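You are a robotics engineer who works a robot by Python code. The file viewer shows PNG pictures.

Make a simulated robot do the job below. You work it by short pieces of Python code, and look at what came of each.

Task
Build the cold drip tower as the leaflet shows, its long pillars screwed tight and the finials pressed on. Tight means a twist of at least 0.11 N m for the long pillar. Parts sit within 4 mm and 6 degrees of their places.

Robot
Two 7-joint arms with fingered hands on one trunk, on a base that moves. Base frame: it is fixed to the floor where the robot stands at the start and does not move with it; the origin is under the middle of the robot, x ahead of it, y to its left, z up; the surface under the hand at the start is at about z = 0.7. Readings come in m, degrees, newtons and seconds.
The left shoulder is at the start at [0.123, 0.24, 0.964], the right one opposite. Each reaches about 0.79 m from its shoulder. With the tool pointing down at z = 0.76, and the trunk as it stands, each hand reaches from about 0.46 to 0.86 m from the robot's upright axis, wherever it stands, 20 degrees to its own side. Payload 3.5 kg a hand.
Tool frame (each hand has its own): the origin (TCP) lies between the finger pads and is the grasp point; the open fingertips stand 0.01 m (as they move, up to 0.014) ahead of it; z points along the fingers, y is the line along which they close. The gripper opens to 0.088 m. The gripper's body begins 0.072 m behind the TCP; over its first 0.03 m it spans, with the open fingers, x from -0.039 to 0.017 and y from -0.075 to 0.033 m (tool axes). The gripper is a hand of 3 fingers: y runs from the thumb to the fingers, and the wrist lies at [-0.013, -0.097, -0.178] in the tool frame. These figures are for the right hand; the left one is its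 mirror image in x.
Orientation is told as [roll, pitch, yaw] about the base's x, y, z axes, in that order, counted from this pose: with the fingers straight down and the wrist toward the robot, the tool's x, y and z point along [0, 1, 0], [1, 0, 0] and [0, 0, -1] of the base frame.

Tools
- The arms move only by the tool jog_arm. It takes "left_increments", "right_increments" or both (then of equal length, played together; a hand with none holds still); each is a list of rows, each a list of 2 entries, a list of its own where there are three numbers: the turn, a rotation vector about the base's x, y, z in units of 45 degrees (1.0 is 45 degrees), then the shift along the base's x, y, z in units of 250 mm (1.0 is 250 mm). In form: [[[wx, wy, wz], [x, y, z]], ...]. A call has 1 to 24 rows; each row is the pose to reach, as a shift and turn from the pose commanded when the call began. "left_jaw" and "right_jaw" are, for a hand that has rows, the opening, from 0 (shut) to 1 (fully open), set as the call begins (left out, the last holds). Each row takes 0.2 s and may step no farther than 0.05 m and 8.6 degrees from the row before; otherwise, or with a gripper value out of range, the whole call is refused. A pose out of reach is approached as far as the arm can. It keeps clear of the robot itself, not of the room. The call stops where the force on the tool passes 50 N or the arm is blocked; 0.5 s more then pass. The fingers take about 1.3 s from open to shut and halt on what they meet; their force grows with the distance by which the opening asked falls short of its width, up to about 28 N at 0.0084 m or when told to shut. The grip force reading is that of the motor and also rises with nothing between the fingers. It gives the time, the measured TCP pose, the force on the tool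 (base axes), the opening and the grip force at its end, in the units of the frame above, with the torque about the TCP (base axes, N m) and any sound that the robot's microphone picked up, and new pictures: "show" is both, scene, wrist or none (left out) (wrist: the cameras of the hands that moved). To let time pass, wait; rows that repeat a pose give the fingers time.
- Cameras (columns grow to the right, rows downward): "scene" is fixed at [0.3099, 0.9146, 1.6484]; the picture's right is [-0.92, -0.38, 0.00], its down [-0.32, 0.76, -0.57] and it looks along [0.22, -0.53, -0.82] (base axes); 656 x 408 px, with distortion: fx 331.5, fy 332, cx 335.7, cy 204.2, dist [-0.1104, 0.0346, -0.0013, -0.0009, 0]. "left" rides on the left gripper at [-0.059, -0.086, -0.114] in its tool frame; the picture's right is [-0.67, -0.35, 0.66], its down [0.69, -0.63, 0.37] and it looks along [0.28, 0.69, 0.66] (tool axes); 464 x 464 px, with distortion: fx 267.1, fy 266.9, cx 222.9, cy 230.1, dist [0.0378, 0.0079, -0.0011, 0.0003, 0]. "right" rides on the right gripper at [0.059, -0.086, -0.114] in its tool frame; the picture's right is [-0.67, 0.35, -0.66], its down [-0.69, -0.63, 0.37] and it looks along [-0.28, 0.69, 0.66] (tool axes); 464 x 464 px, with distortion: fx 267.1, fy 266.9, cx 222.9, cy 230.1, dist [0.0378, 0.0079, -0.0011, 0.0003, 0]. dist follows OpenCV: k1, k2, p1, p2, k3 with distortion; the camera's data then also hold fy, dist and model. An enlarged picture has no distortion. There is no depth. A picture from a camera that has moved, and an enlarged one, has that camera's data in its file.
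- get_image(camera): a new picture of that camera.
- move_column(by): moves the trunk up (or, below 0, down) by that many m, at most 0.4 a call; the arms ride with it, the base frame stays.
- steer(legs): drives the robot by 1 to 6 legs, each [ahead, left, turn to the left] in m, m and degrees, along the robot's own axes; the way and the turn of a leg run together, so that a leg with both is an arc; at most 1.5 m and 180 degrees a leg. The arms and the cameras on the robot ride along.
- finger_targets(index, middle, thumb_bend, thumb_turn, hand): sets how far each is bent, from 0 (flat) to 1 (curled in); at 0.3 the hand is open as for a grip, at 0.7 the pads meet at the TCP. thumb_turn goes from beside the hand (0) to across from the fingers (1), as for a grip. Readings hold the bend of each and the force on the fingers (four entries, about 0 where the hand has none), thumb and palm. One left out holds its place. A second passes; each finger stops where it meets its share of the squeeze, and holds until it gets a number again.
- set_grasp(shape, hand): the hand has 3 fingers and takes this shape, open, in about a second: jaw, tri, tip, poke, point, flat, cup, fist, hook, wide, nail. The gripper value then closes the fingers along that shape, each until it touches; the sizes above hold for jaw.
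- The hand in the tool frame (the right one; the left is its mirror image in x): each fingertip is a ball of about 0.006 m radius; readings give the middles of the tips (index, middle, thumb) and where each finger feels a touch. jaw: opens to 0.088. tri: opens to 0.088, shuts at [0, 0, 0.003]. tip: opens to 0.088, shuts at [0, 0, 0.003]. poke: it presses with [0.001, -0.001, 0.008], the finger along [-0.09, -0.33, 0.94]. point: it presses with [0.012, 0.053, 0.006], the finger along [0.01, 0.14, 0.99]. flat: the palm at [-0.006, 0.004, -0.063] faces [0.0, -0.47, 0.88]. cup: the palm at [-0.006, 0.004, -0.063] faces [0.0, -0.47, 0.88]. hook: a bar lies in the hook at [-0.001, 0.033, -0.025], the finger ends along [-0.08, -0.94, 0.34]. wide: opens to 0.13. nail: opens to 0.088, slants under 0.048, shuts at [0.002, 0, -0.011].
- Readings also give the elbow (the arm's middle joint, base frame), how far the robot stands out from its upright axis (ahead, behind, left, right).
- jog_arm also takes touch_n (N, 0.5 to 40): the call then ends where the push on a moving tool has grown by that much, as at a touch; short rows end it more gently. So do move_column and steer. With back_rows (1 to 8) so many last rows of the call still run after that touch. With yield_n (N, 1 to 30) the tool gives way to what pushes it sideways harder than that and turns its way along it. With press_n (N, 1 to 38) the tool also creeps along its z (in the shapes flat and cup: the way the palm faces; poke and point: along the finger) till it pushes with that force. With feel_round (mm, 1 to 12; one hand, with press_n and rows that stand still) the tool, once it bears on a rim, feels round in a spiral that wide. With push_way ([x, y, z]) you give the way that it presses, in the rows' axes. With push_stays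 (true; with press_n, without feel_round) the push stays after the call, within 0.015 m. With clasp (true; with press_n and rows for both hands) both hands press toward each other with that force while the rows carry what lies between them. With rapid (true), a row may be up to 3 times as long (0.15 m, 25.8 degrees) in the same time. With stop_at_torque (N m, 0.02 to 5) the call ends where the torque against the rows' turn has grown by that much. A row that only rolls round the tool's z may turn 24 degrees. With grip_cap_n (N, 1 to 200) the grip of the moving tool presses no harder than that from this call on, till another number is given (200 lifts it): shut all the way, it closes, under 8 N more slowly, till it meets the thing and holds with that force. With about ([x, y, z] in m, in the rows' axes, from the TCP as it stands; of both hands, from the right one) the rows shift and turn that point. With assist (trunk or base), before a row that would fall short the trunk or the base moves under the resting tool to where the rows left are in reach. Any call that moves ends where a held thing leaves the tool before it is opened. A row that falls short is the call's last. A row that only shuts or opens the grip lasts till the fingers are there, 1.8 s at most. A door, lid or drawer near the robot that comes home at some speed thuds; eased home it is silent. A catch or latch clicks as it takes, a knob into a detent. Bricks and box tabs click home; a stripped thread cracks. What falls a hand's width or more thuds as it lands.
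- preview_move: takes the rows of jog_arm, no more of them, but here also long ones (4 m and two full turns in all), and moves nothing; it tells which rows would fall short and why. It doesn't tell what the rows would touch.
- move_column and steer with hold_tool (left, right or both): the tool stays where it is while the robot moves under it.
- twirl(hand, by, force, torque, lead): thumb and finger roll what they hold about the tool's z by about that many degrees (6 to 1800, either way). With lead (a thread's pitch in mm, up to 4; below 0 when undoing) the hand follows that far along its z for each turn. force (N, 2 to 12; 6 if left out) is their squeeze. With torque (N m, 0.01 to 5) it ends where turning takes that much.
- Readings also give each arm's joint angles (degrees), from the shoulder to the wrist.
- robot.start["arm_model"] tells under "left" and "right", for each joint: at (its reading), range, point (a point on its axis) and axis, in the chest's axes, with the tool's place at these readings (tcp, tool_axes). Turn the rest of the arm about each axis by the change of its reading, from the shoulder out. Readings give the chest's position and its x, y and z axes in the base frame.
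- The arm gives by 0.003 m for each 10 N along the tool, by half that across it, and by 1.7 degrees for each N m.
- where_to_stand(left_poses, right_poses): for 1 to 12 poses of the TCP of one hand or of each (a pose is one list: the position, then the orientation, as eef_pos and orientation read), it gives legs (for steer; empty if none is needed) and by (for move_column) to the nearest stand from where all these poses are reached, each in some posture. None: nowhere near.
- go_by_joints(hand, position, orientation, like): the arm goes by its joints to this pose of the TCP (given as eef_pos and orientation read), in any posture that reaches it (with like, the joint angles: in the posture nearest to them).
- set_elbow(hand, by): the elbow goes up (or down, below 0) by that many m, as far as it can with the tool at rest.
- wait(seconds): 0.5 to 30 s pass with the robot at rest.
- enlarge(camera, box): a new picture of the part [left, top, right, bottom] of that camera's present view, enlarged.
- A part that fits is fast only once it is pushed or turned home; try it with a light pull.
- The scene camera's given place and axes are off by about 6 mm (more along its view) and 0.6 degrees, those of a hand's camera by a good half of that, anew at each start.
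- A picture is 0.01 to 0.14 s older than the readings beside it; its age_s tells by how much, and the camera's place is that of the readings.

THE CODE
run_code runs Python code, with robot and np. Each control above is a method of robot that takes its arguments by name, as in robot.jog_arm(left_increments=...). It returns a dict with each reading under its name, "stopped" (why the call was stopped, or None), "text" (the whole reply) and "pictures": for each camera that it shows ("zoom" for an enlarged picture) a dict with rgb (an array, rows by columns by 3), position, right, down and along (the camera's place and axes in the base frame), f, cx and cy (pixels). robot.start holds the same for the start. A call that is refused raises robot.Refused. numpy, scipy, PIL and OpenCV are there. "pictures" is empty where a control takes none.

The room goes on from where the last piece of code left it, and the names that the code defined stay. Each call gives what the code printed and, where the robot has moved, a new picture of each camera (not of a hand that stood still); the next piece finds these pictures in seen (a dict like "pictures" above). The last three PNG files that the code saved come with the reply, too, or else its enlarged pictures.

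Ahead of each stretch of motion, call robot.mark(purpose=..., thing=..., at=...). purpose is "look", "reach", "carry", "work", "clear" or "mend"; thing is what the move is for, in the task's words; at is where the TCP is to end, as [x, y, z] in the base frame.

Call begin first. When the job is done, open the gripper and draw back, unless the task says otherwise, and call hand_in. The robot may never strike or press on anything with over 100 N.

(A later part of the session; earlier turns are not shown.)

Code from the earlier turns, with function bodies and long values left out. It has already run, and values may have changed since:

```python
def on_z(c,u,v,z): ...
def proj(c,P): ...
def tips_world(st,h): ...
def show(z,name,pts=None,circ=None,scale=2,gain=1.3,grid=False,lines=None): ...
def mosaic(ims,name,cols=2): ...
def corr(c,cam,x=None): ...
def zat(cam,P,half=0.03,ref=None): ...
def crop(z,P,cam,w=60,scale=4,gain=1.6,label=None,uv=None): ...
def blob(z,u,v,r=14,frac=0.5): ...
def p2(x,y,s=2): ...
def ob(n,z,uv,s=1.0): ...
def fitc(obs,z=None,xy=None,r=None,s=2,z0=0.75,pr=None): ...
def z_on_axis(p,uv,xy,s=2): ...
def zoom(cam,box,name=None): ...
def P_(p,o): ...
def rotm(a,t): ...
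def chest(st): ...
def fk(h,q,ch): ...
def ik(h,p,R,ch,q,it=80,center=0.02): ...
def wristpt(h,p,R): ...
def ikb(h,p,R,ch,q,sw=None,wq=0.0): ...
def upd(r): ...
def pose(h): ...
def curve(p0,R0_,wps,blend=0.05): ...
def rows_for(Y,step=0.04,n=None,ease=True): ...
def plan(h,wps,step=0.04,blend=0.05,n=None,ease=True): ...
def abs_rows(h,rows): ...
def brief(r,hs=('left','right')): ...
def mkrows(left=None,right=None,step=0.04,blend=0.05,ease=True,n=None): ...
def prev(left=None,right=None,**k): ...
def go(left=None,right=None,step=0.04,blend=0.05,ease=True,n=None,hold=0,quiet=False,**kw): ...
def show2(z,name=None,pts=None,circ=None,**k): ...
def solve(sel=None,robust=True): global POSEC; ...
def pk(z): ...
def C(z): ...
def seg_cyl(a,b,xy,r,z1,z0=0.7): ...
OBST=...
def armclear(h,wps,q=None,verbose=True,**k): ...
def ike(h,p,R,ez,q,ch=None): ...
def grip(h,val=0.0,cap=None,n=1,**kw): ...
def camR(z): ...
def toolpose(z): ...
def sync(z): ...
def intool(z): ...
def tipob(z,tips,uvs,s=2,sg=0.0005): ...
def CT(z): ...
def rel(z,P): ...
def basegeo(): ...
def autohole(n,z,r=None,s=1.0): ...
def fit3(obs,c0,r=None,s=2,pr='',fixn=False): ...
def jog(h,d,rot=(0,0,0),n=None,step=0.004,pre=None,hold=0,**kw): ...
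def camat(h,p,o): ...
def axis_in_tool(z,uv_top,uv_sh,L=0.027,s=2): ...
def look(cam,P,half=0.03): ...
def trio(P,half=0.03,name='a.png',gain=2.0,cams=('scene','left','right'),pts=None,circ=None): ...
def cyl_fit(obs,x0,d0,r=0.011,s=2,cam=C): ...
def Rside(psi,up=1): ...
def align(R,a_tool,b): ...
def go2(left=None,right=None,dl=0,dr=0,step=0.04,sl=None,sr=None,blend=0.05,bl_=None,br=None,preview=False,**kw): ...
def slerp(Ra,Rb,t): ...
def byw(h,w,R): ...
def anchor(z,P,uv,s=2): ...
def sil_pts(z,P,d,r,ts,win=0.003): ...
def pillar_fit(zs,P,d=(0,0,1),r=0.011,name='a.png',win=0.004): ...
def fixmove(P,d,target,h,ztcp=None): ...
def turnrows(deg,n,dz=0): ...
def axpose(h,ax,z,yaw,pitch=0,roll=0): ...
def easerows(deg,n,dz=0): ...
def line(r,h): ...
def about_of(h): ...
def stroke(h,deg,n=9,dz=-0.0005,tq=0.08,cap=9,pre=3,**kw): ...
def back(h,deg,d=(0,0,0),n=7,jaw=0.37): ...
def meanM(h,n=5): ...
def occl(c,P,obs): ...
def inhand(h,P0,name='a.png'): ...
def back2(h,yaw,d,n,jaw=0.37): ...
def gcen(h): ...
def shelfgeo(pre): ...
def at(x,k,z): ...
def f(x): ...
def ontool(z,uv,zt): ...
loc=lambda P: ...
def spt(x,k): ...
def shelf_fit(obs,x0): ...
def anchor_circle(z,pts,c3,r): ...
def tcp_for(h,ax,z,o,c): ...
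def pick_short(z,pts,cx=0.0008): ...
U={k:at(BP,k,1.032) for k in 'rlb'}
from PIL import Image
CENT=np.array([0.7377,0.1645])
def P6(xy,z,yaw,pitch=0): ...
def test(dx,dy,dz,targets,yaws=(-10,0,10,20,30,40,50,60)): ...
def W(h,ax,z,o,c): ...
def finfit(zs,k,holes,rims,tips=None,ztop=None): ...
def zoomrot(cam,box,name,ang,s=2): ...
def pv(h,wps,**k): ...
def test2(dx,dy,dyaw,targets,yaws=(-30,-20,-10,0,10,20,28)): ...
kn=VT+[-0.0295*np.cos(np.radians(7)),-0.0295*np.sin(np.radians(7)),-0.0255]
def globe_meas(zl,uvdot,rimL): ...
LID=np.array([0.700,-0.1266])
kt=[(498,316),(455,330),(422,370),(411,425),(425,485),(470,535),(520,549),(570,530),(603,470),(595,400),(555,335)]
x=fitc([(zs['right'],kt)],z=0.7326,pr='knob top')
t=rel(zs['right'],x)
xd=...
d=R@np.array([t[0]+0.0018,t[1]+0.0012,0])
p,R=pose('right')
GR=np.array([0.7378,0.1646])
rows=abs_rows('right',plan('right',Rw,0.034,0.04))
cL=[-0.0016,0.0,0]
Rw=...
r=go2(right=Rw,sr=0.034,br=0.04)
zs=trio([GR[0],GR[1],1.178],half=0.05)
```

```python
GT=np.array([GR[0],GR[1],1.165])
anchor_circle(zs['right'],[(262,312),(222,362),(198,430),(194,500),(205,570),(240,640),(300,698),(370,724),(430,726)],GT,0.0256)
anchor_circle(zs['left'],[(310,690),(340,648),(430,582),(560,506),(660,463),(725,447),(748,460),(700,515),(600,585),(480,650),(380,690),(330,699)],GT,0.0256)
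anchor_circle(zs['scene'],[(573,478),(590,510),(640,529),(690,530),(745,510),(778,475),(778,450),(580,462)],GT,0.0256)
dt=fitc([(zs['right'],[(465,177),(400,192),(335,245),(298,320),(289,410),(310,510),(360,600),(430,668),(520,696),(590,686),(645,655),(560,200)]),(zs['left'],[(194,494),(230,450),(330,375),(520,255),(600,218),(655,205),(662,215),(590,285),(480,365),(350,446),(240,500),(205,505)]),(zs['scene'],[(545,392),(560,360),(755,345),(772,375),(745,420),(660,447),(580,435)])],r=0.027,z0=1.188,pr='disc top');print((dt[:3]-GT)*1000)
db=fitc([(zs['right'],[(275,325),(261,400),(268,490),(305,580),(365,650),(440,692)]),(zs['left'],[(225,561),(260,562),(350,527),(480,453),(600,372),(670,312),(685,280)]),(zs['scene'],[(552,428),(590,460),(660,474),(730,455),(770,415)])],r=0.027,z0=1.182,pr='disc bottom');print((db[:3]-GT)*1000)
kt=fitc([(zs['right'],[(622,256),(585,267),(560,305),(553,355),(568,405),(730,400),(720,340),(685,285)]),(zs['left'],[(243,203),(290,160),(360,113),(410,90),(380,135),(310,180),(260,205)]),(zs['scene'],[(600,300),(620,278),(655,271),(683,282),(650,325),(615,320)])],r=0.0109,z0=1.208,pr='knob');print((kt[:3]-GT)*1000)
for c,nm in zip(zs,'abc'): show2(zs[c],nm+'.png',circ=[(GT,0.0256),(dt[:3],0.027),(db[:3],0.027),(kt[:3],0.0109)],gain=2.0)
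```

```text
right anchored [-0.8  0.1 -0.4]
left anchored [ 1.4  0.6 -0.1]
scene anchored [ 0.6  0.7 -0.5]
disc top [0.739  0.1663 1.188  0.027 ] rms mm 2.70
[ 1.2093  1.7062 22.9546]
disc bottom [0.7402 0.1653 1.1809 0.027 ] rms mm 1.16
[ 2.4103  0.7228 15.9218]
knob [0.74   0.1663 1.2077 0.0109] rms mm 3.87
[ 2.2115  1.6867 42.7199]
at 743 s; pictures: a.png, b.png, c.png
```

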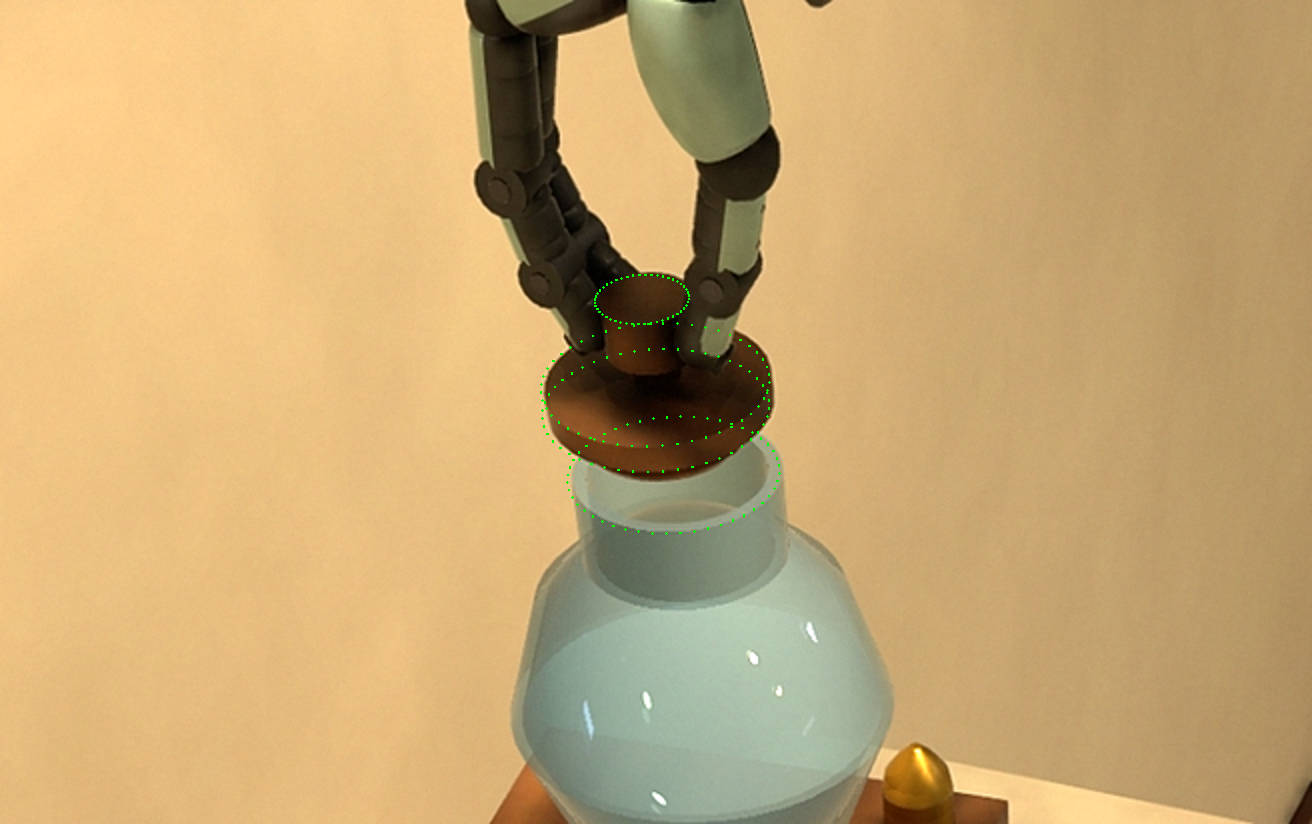

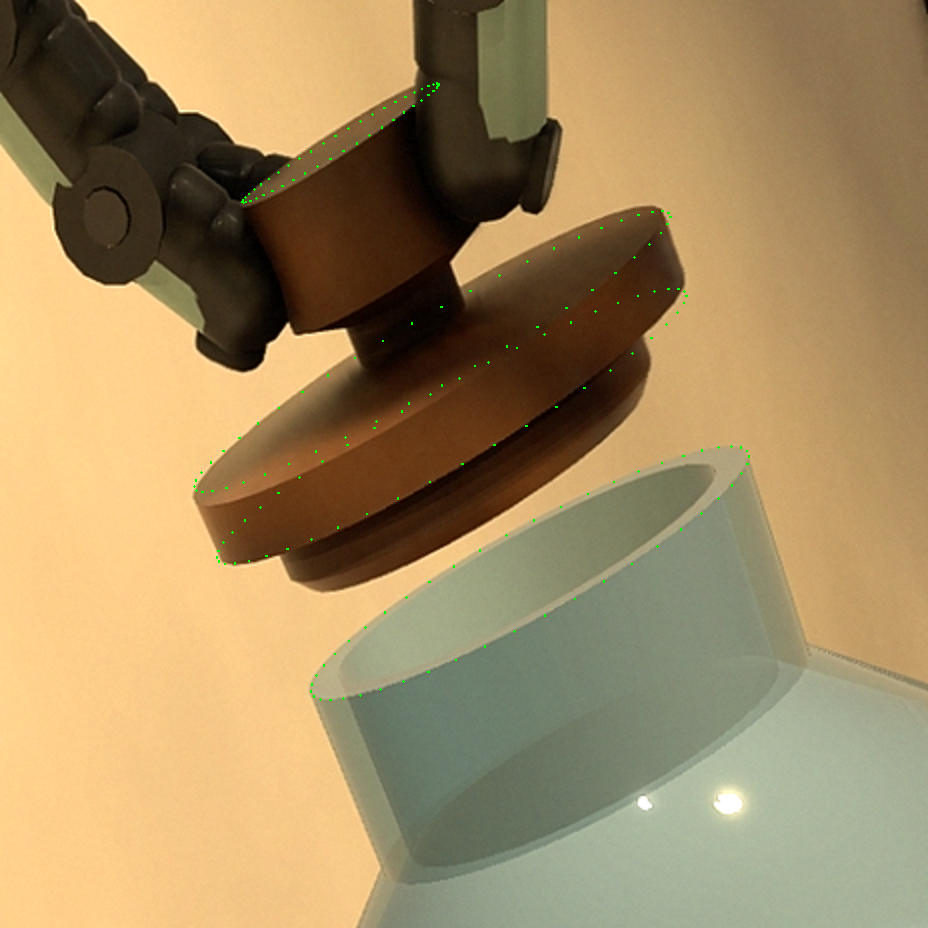

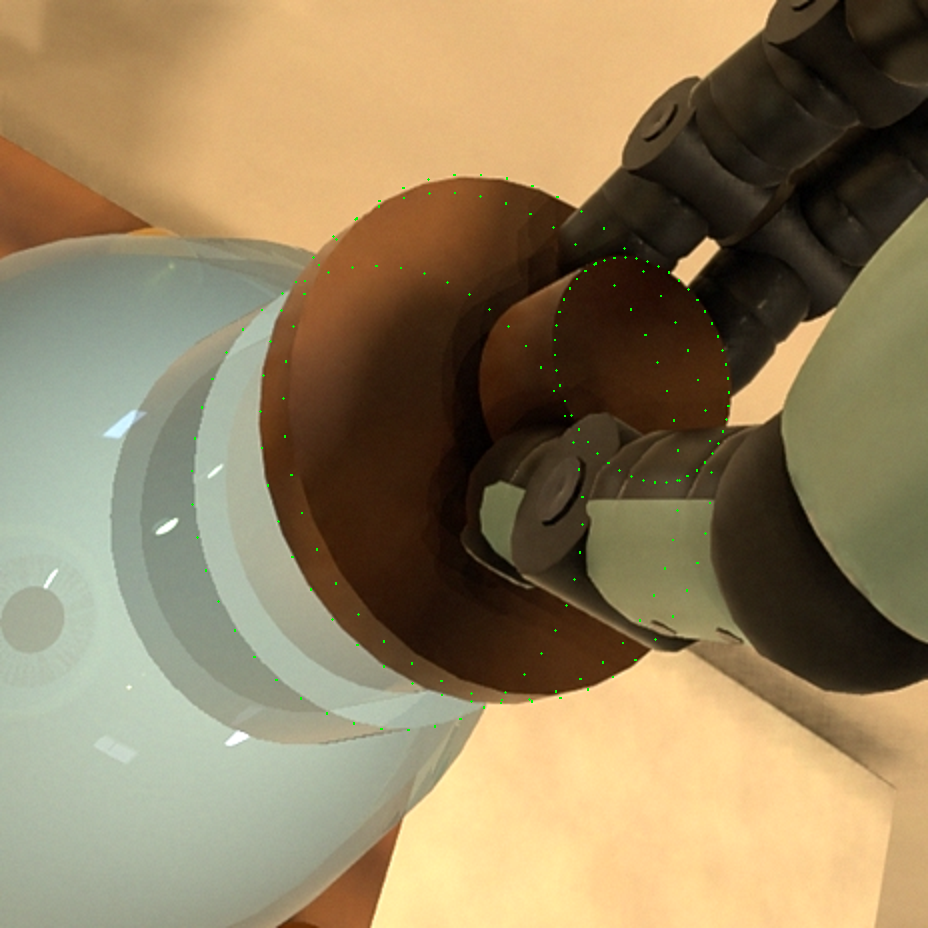

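```python
r=jog('right',[-0.0022,-0.0008,-0.019],step=0.002,pre=0.25,touch_n=2,hold=2)
zs=trio([GR[0],GR[1],1.17],half=0.05,cams=('scene','left'))
```

```text
t 745.2 stopped: stopped in row 11 (right hand): the force on the tool changed by as much as was asked; the commanded pose now lies on the row's line, as far along as the tool got
  right [0.7352, 0.1647, 1.1882] [-0.1, 0.2, -4.0] F [-0.3, 0.7, 2.1] M [0.0, -0.02, -0.04] open 0.0142 gf 10.4
     q [129.5, 33.0, -100.6, 55.5, -104.2, 83.5, -150.8] elb [0.4186, -0.028, 1.3304] ff [7.0, 2.8, 0.0, 0.1, 8.5, 0.0]
  > right joints allow a turn about the tool's z of: [30.0, -20.0]
  > stopped in row 11 (right hand): the force on the tool changed by as much as was asked; the commanded pose now lies on the row's line, as far along as the tool got
at 745 s; pictures: scene, right, a.png, b.png
```

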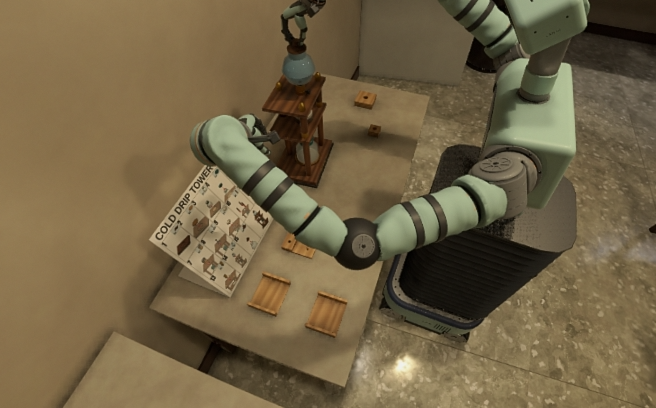

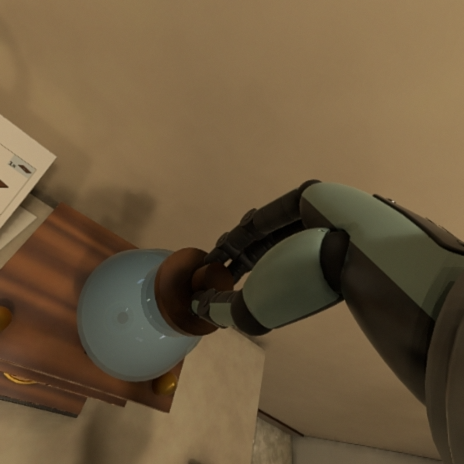

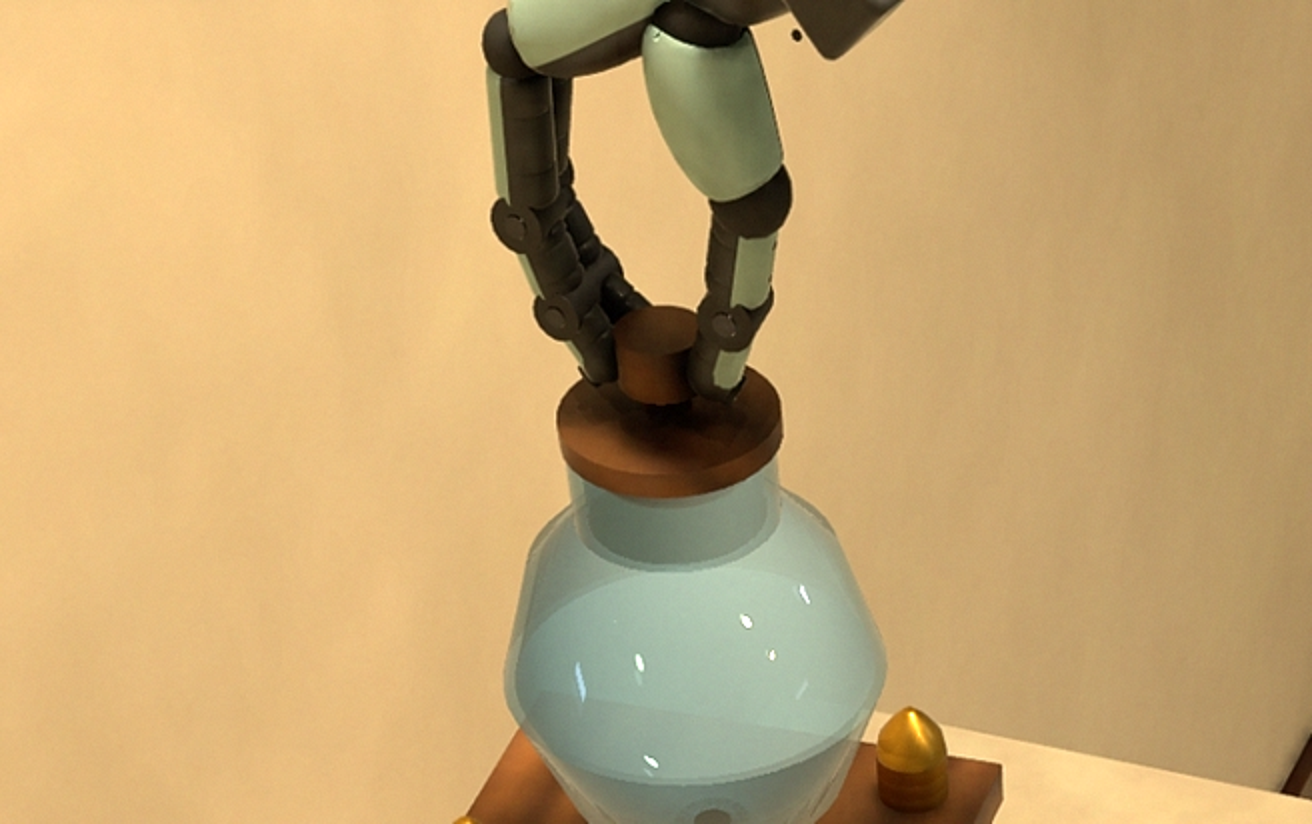

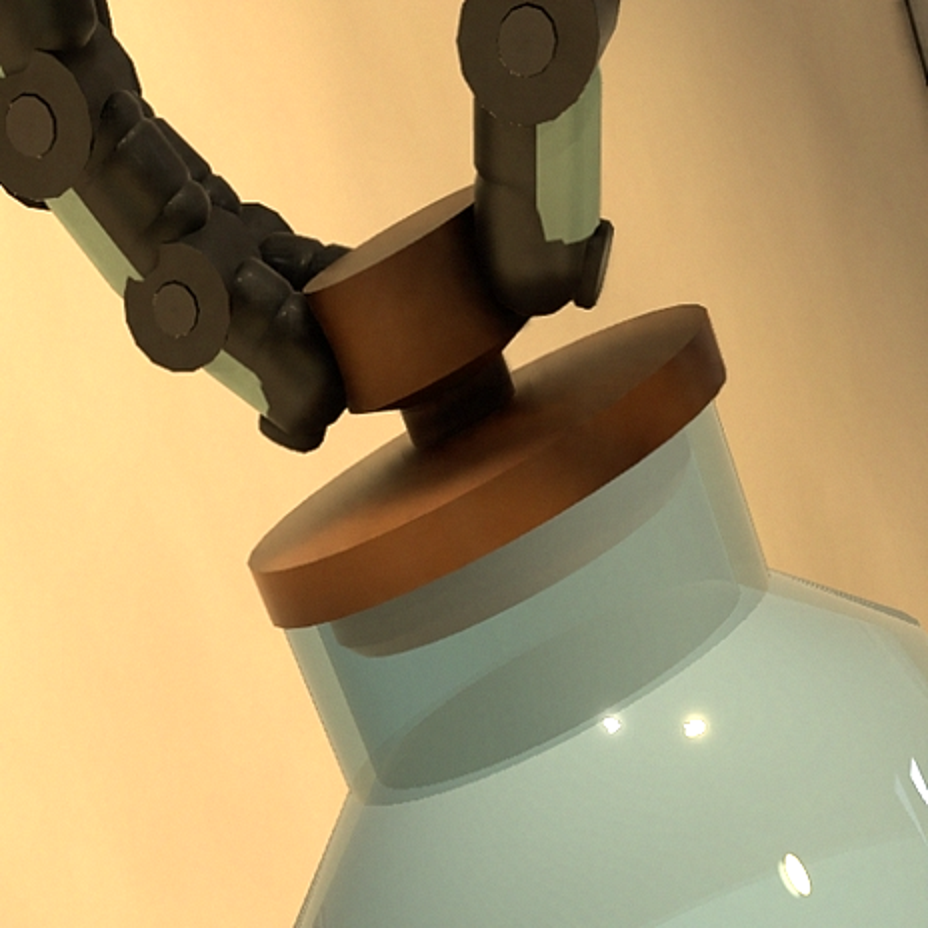

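```python
robot.mark(purpose='clear',thing='lid',at=[0.53,0.0,1.06])
r=jog('right',[0,0,0.0],n=1,right_jaw=0.05/0.088)
p,R=pose('right');OBST['globe']=(CENT,0.03,1.193)
end=([0.53,0.0,1.06],[0,-15,15])
c=camat('right',*end);print([proj(c,[CENT[0],CENT[1],z])[0].round(0) for z in (0.70,0.8,0.92,1.02,1.19)])
Rw=[([p[0],p[1],1.222],[0,0,-4]),([0.62,0.07,1.21],[0,-8,4]),end]
armclear('right',Rw);r=go2(right=Rw,sr=0.035,br=0.02,preview=True)
rows=abs_rows('right',plan('right',Rw,0.035,0.02));print(np.array([a for a,b in rows]).round(3))
```

```text
t 746.7 stopped: None
  right [0.7353, 0.1646, 1.1878] [-0.1, 0.3, -4.0] F [0.2, 0.9, -0.4] M [-0.04, -0.02, -0.01] open 0.0512 gf 0.0
     q [129.4, 33.0, -100.6, 55.6, -104.3, 83.5, -150.7] elb [0.4186, -0.028, 1.3304] ff [0.0, 0.1, 0.0, 0.0, 0.0, 0.1]
  > right joints allow a turn about the tool's z of: [30.0, -20.0]
[array([ 59., 243.]), array([ 87., 213.]), array([129., 167.]), array([172., 118.]), array([282.,  -8.])]
right end q [ 134.   92. -122.  143. -146.   55. -111.] elbow [ 0.263 -0.284  1.301] err 0.3 close: {}
13 every row is in reach
right fingertips at the last pose, as now bent (base frame): [[0.559, 0.014, 1.064], [0.563, 0.0, 1.065], [0.502, -0.007, 1.049]]
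[[0.735 0.165 1.205]
 [0.719 0.151 1.22 ]
 [0.695 0.131 1.218]
 [0.671 0.112 1.215]
 [0.647 0.092 1.213]
 [0.623 0.072 1.207]
 [0.605 0.059 1.186]
 [0.591 0.047 1.161]
 [0.576 0.035 1.136]
 [0.561 0.024 1.111]
 [0.546 0.012 1.086]
 [0.535 0.004 1.069]
 [0.53  0.    1.06 ]]
at 747 s; pictures: scene, right
```

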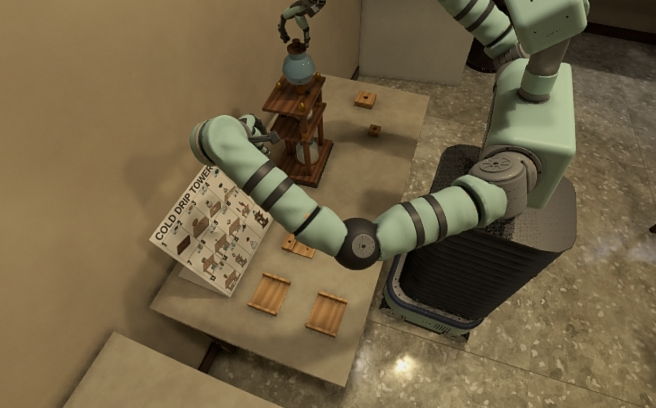

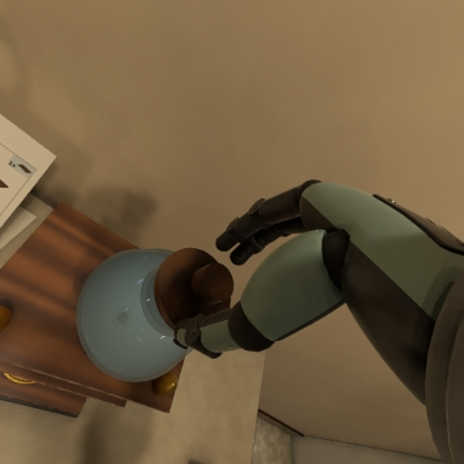

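```python
end=([0.565,-0.02,1.05],[0,-14,18])
Rw=[([p[0],p[1],1.224],[0,0,-4]),([0.64,0.06,1.21],[0,-7,4]),end]
r=go2(right=Rw,sr=0.035,br=0.02,preview=True)
robot.mark(purpose='clear',thing='lid',at=end[0])
r=go2(right=Rw,sr=0.035,br=0.02)
zA=zat('scene',[CENT[0],CENT[1],0.95],0.2);show2(zA,'a.png',gain=2.0)
zB=zat('right',[CENT[0],CENT[1],1.06],0.11);show2(zB,'b.png',gain=2.0)
zC=zat('right',[CENT[0],CENT[1],0.83],0.13);show2(zC,'c.png',gain=2.0)
```

```text
13 every row is in reach
right fingertips at the last pose, as now bent (base frame): [[0.594, -0.005, 1.054], [0.598, -0.018, 1.055], [0.537, -0.029, 1.039]]
t 750.5 stopped: None
  right [0.5665, -0.0201, 1.0511] [0.1, -13.9, 18.0] F [-0.6, -0.1, -0.1] M [0.0, 0.0, 0.01] open 0.0513 gf 0.1
     q [114.8, 94.4, -104.0, 134.9, -137.9, 49.3, -125.0] elb [0.2649, -0.2957, 1.272] ff [0.0, 0.0, 0.0, 0.0, 0.0, 0.0]
  > right joints allow a turn about the tool's z of: [350.0, -20.0]
at 750 s; pictures: scene, right, a.png, b.png, c.png
```

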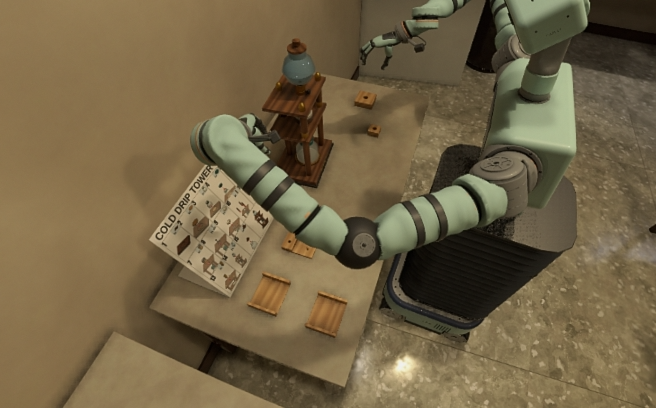

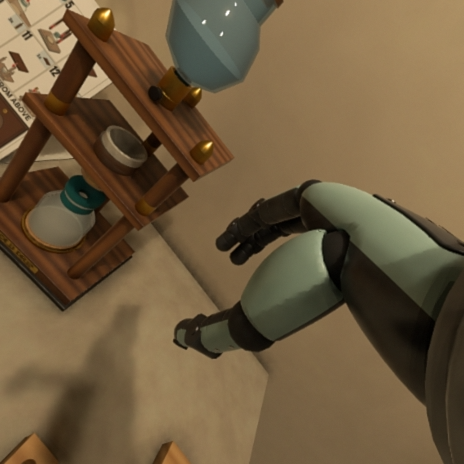

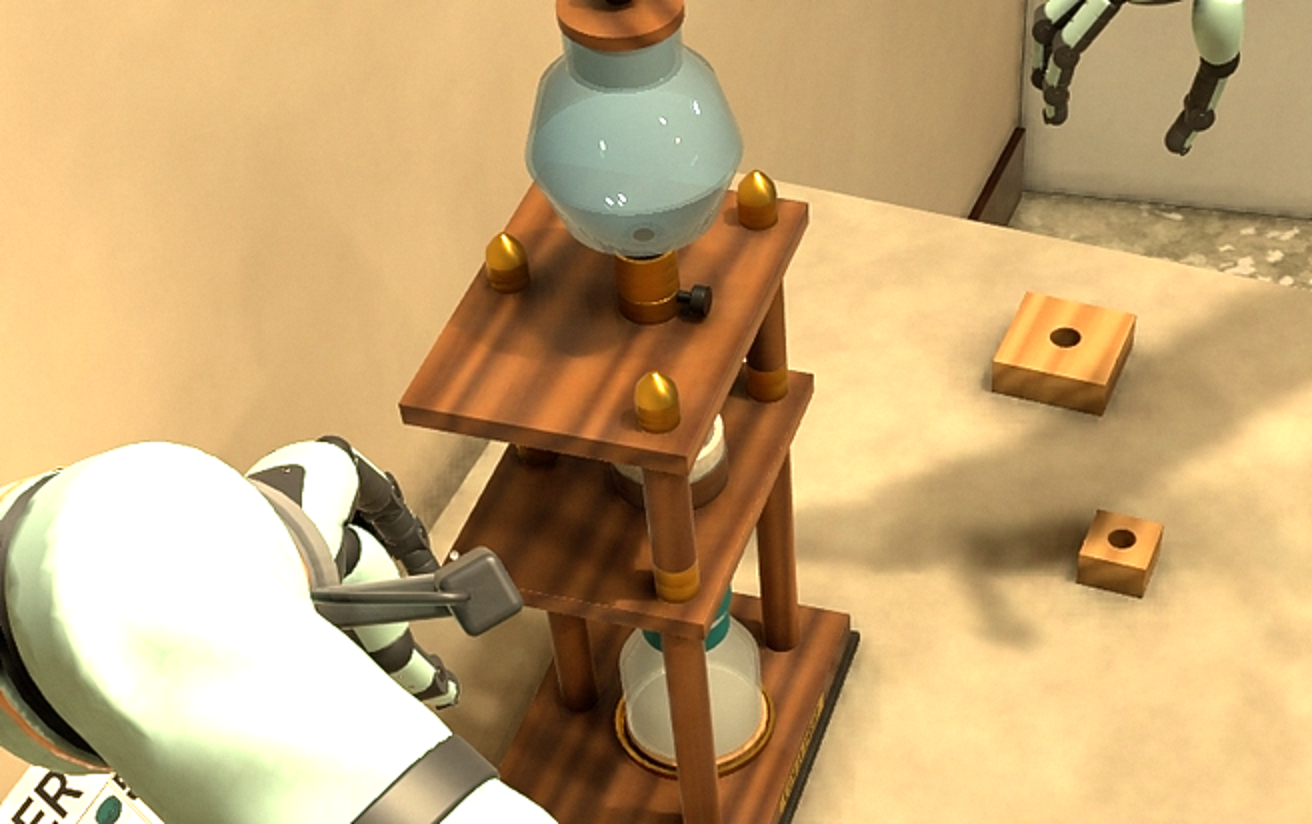

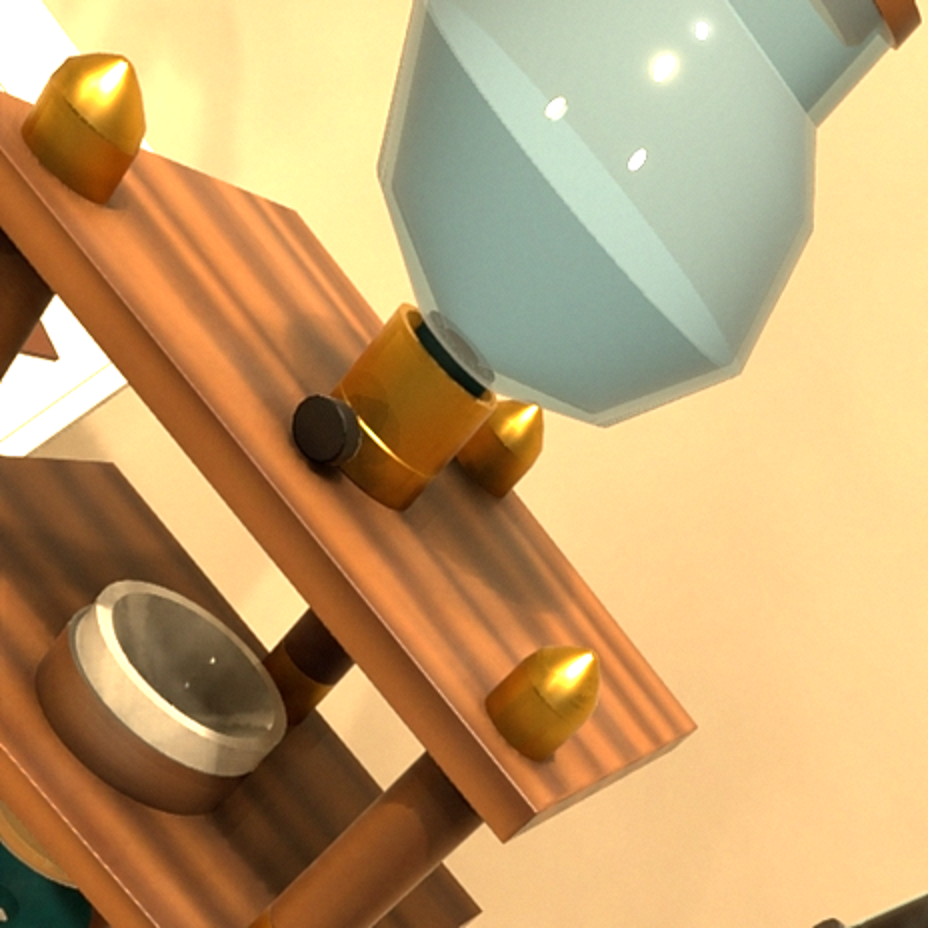

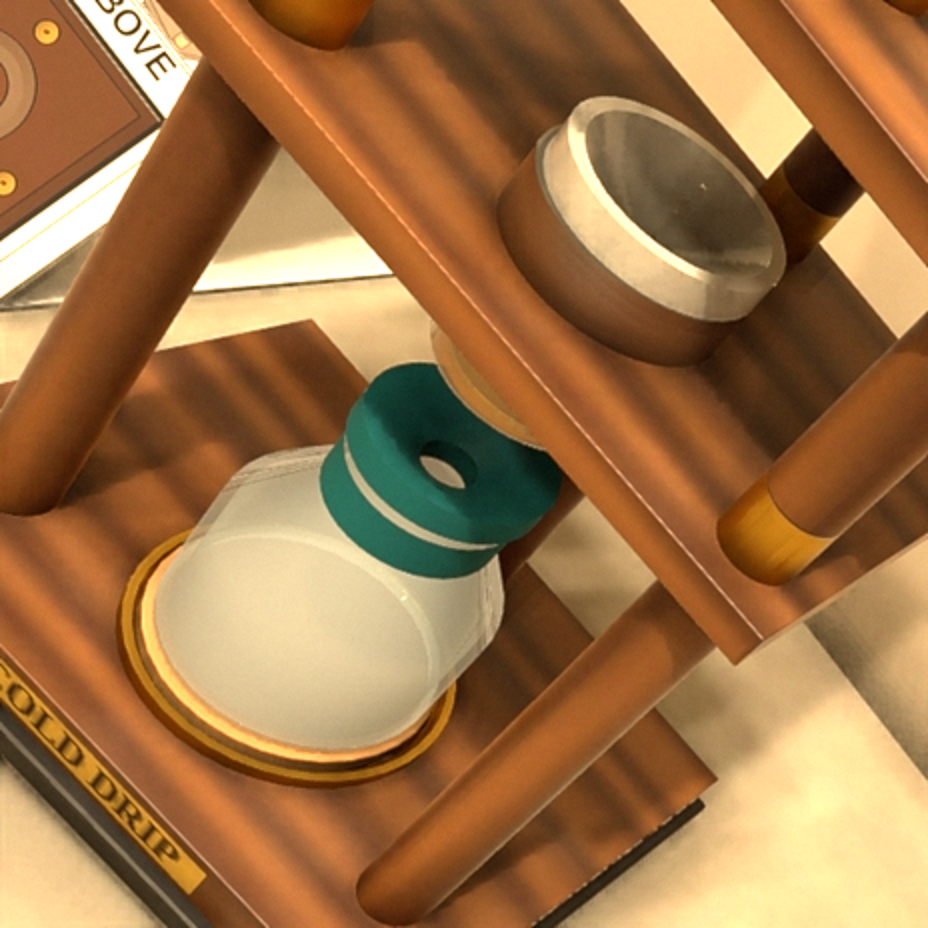

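```python
zL=zat('left',[CENT[0],CENT[1],1.11],0.10)
tipsR=[(122,57),(540,405),(592,650)]
print('R picture tips on z=1.046',[on_z(C(zB),*p2(*q),1.046).round(4) for q in tipsR]);print(U)
anchor(zB,[U['r'][0],U['r'][1],1.046],tipsR[2])
show2(zB,'a.png',gain=2.0,pts=[[U[k][0],U[k][1],1.046] for k in 'rlb']+[kn],circ=[([CENT[0],CENT[1],1.020],0.0149),([CENT[0],CENT[1],1.054],0.0149)]+[([U[k][0],U[k][1],1.020],0.01) for k in 'rlb'])
show2(zL,'b.png',gain=2.0,circ=[([CENT[0],CENT[1],1.165],0.027),([CENT[0],CENT[1],1.171],0.027),([CENT[0],CENT[1],1.1913],0.0109),([CENT[0],CENT[1],1.054],0.0149)])
z=robot.enlarge(camera='scene',box=[130,30,450,400])['pictures']['zoom'];a=z['rgb'].astype(float);Image.fromarray(np.clip(a*1.4,0,255).astype(np.uint8)).resize((a.shape[1]*2,a.shape[0]*2),Image.LANCZOS).save('c.png')
```

```text
R picture tips on z=1.046 [array([0.6982, 0.2391, 1.046 ]), array([0.811 , 0.1738, 1.046 ]), array([0.72  , 0.0843, 1.046 ])]
{'r': array([0.7177, 0.0839, 1.032 ]), 'l': array([0.6978, 0.2388, 1.032 ]), 'b': array([0.8091, 0.1744, 1.032 ])}
at 750 s; pictures: a.png, b.png, c.png
```

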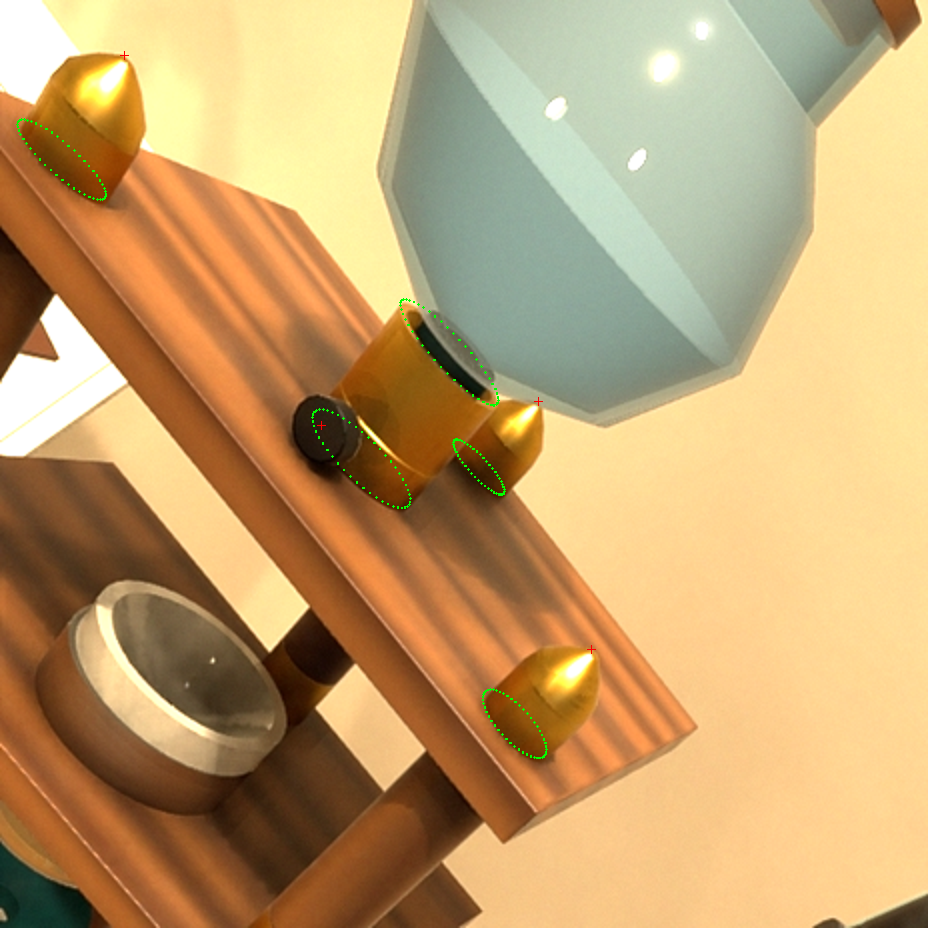

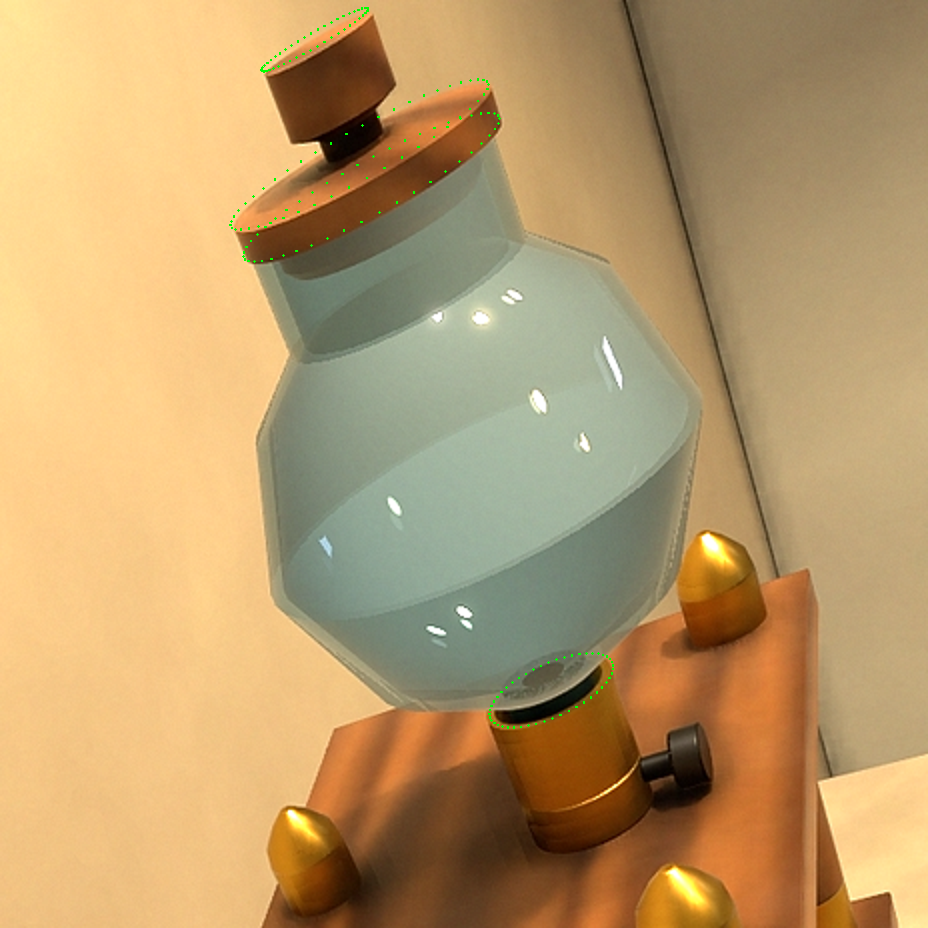

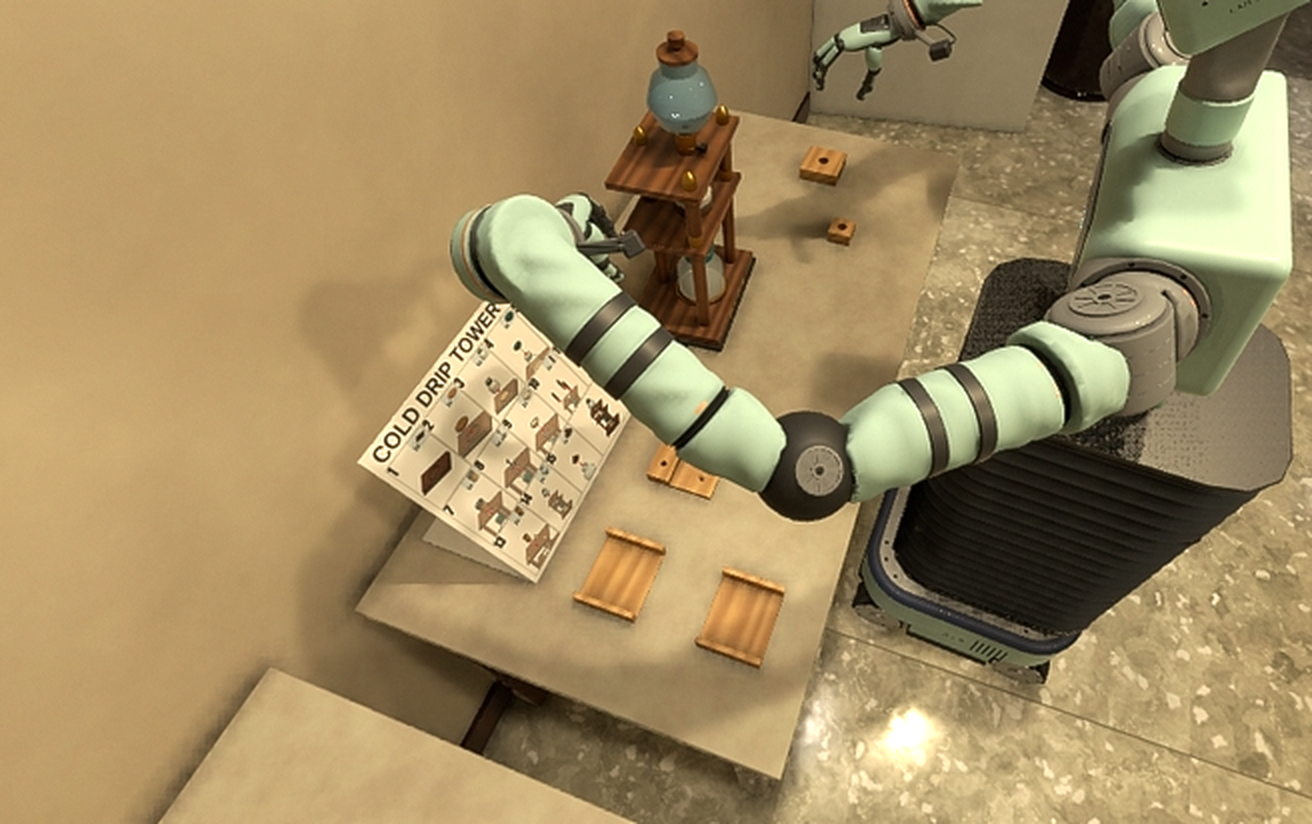

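Request:
hand_in()

```text
Handed in.
```

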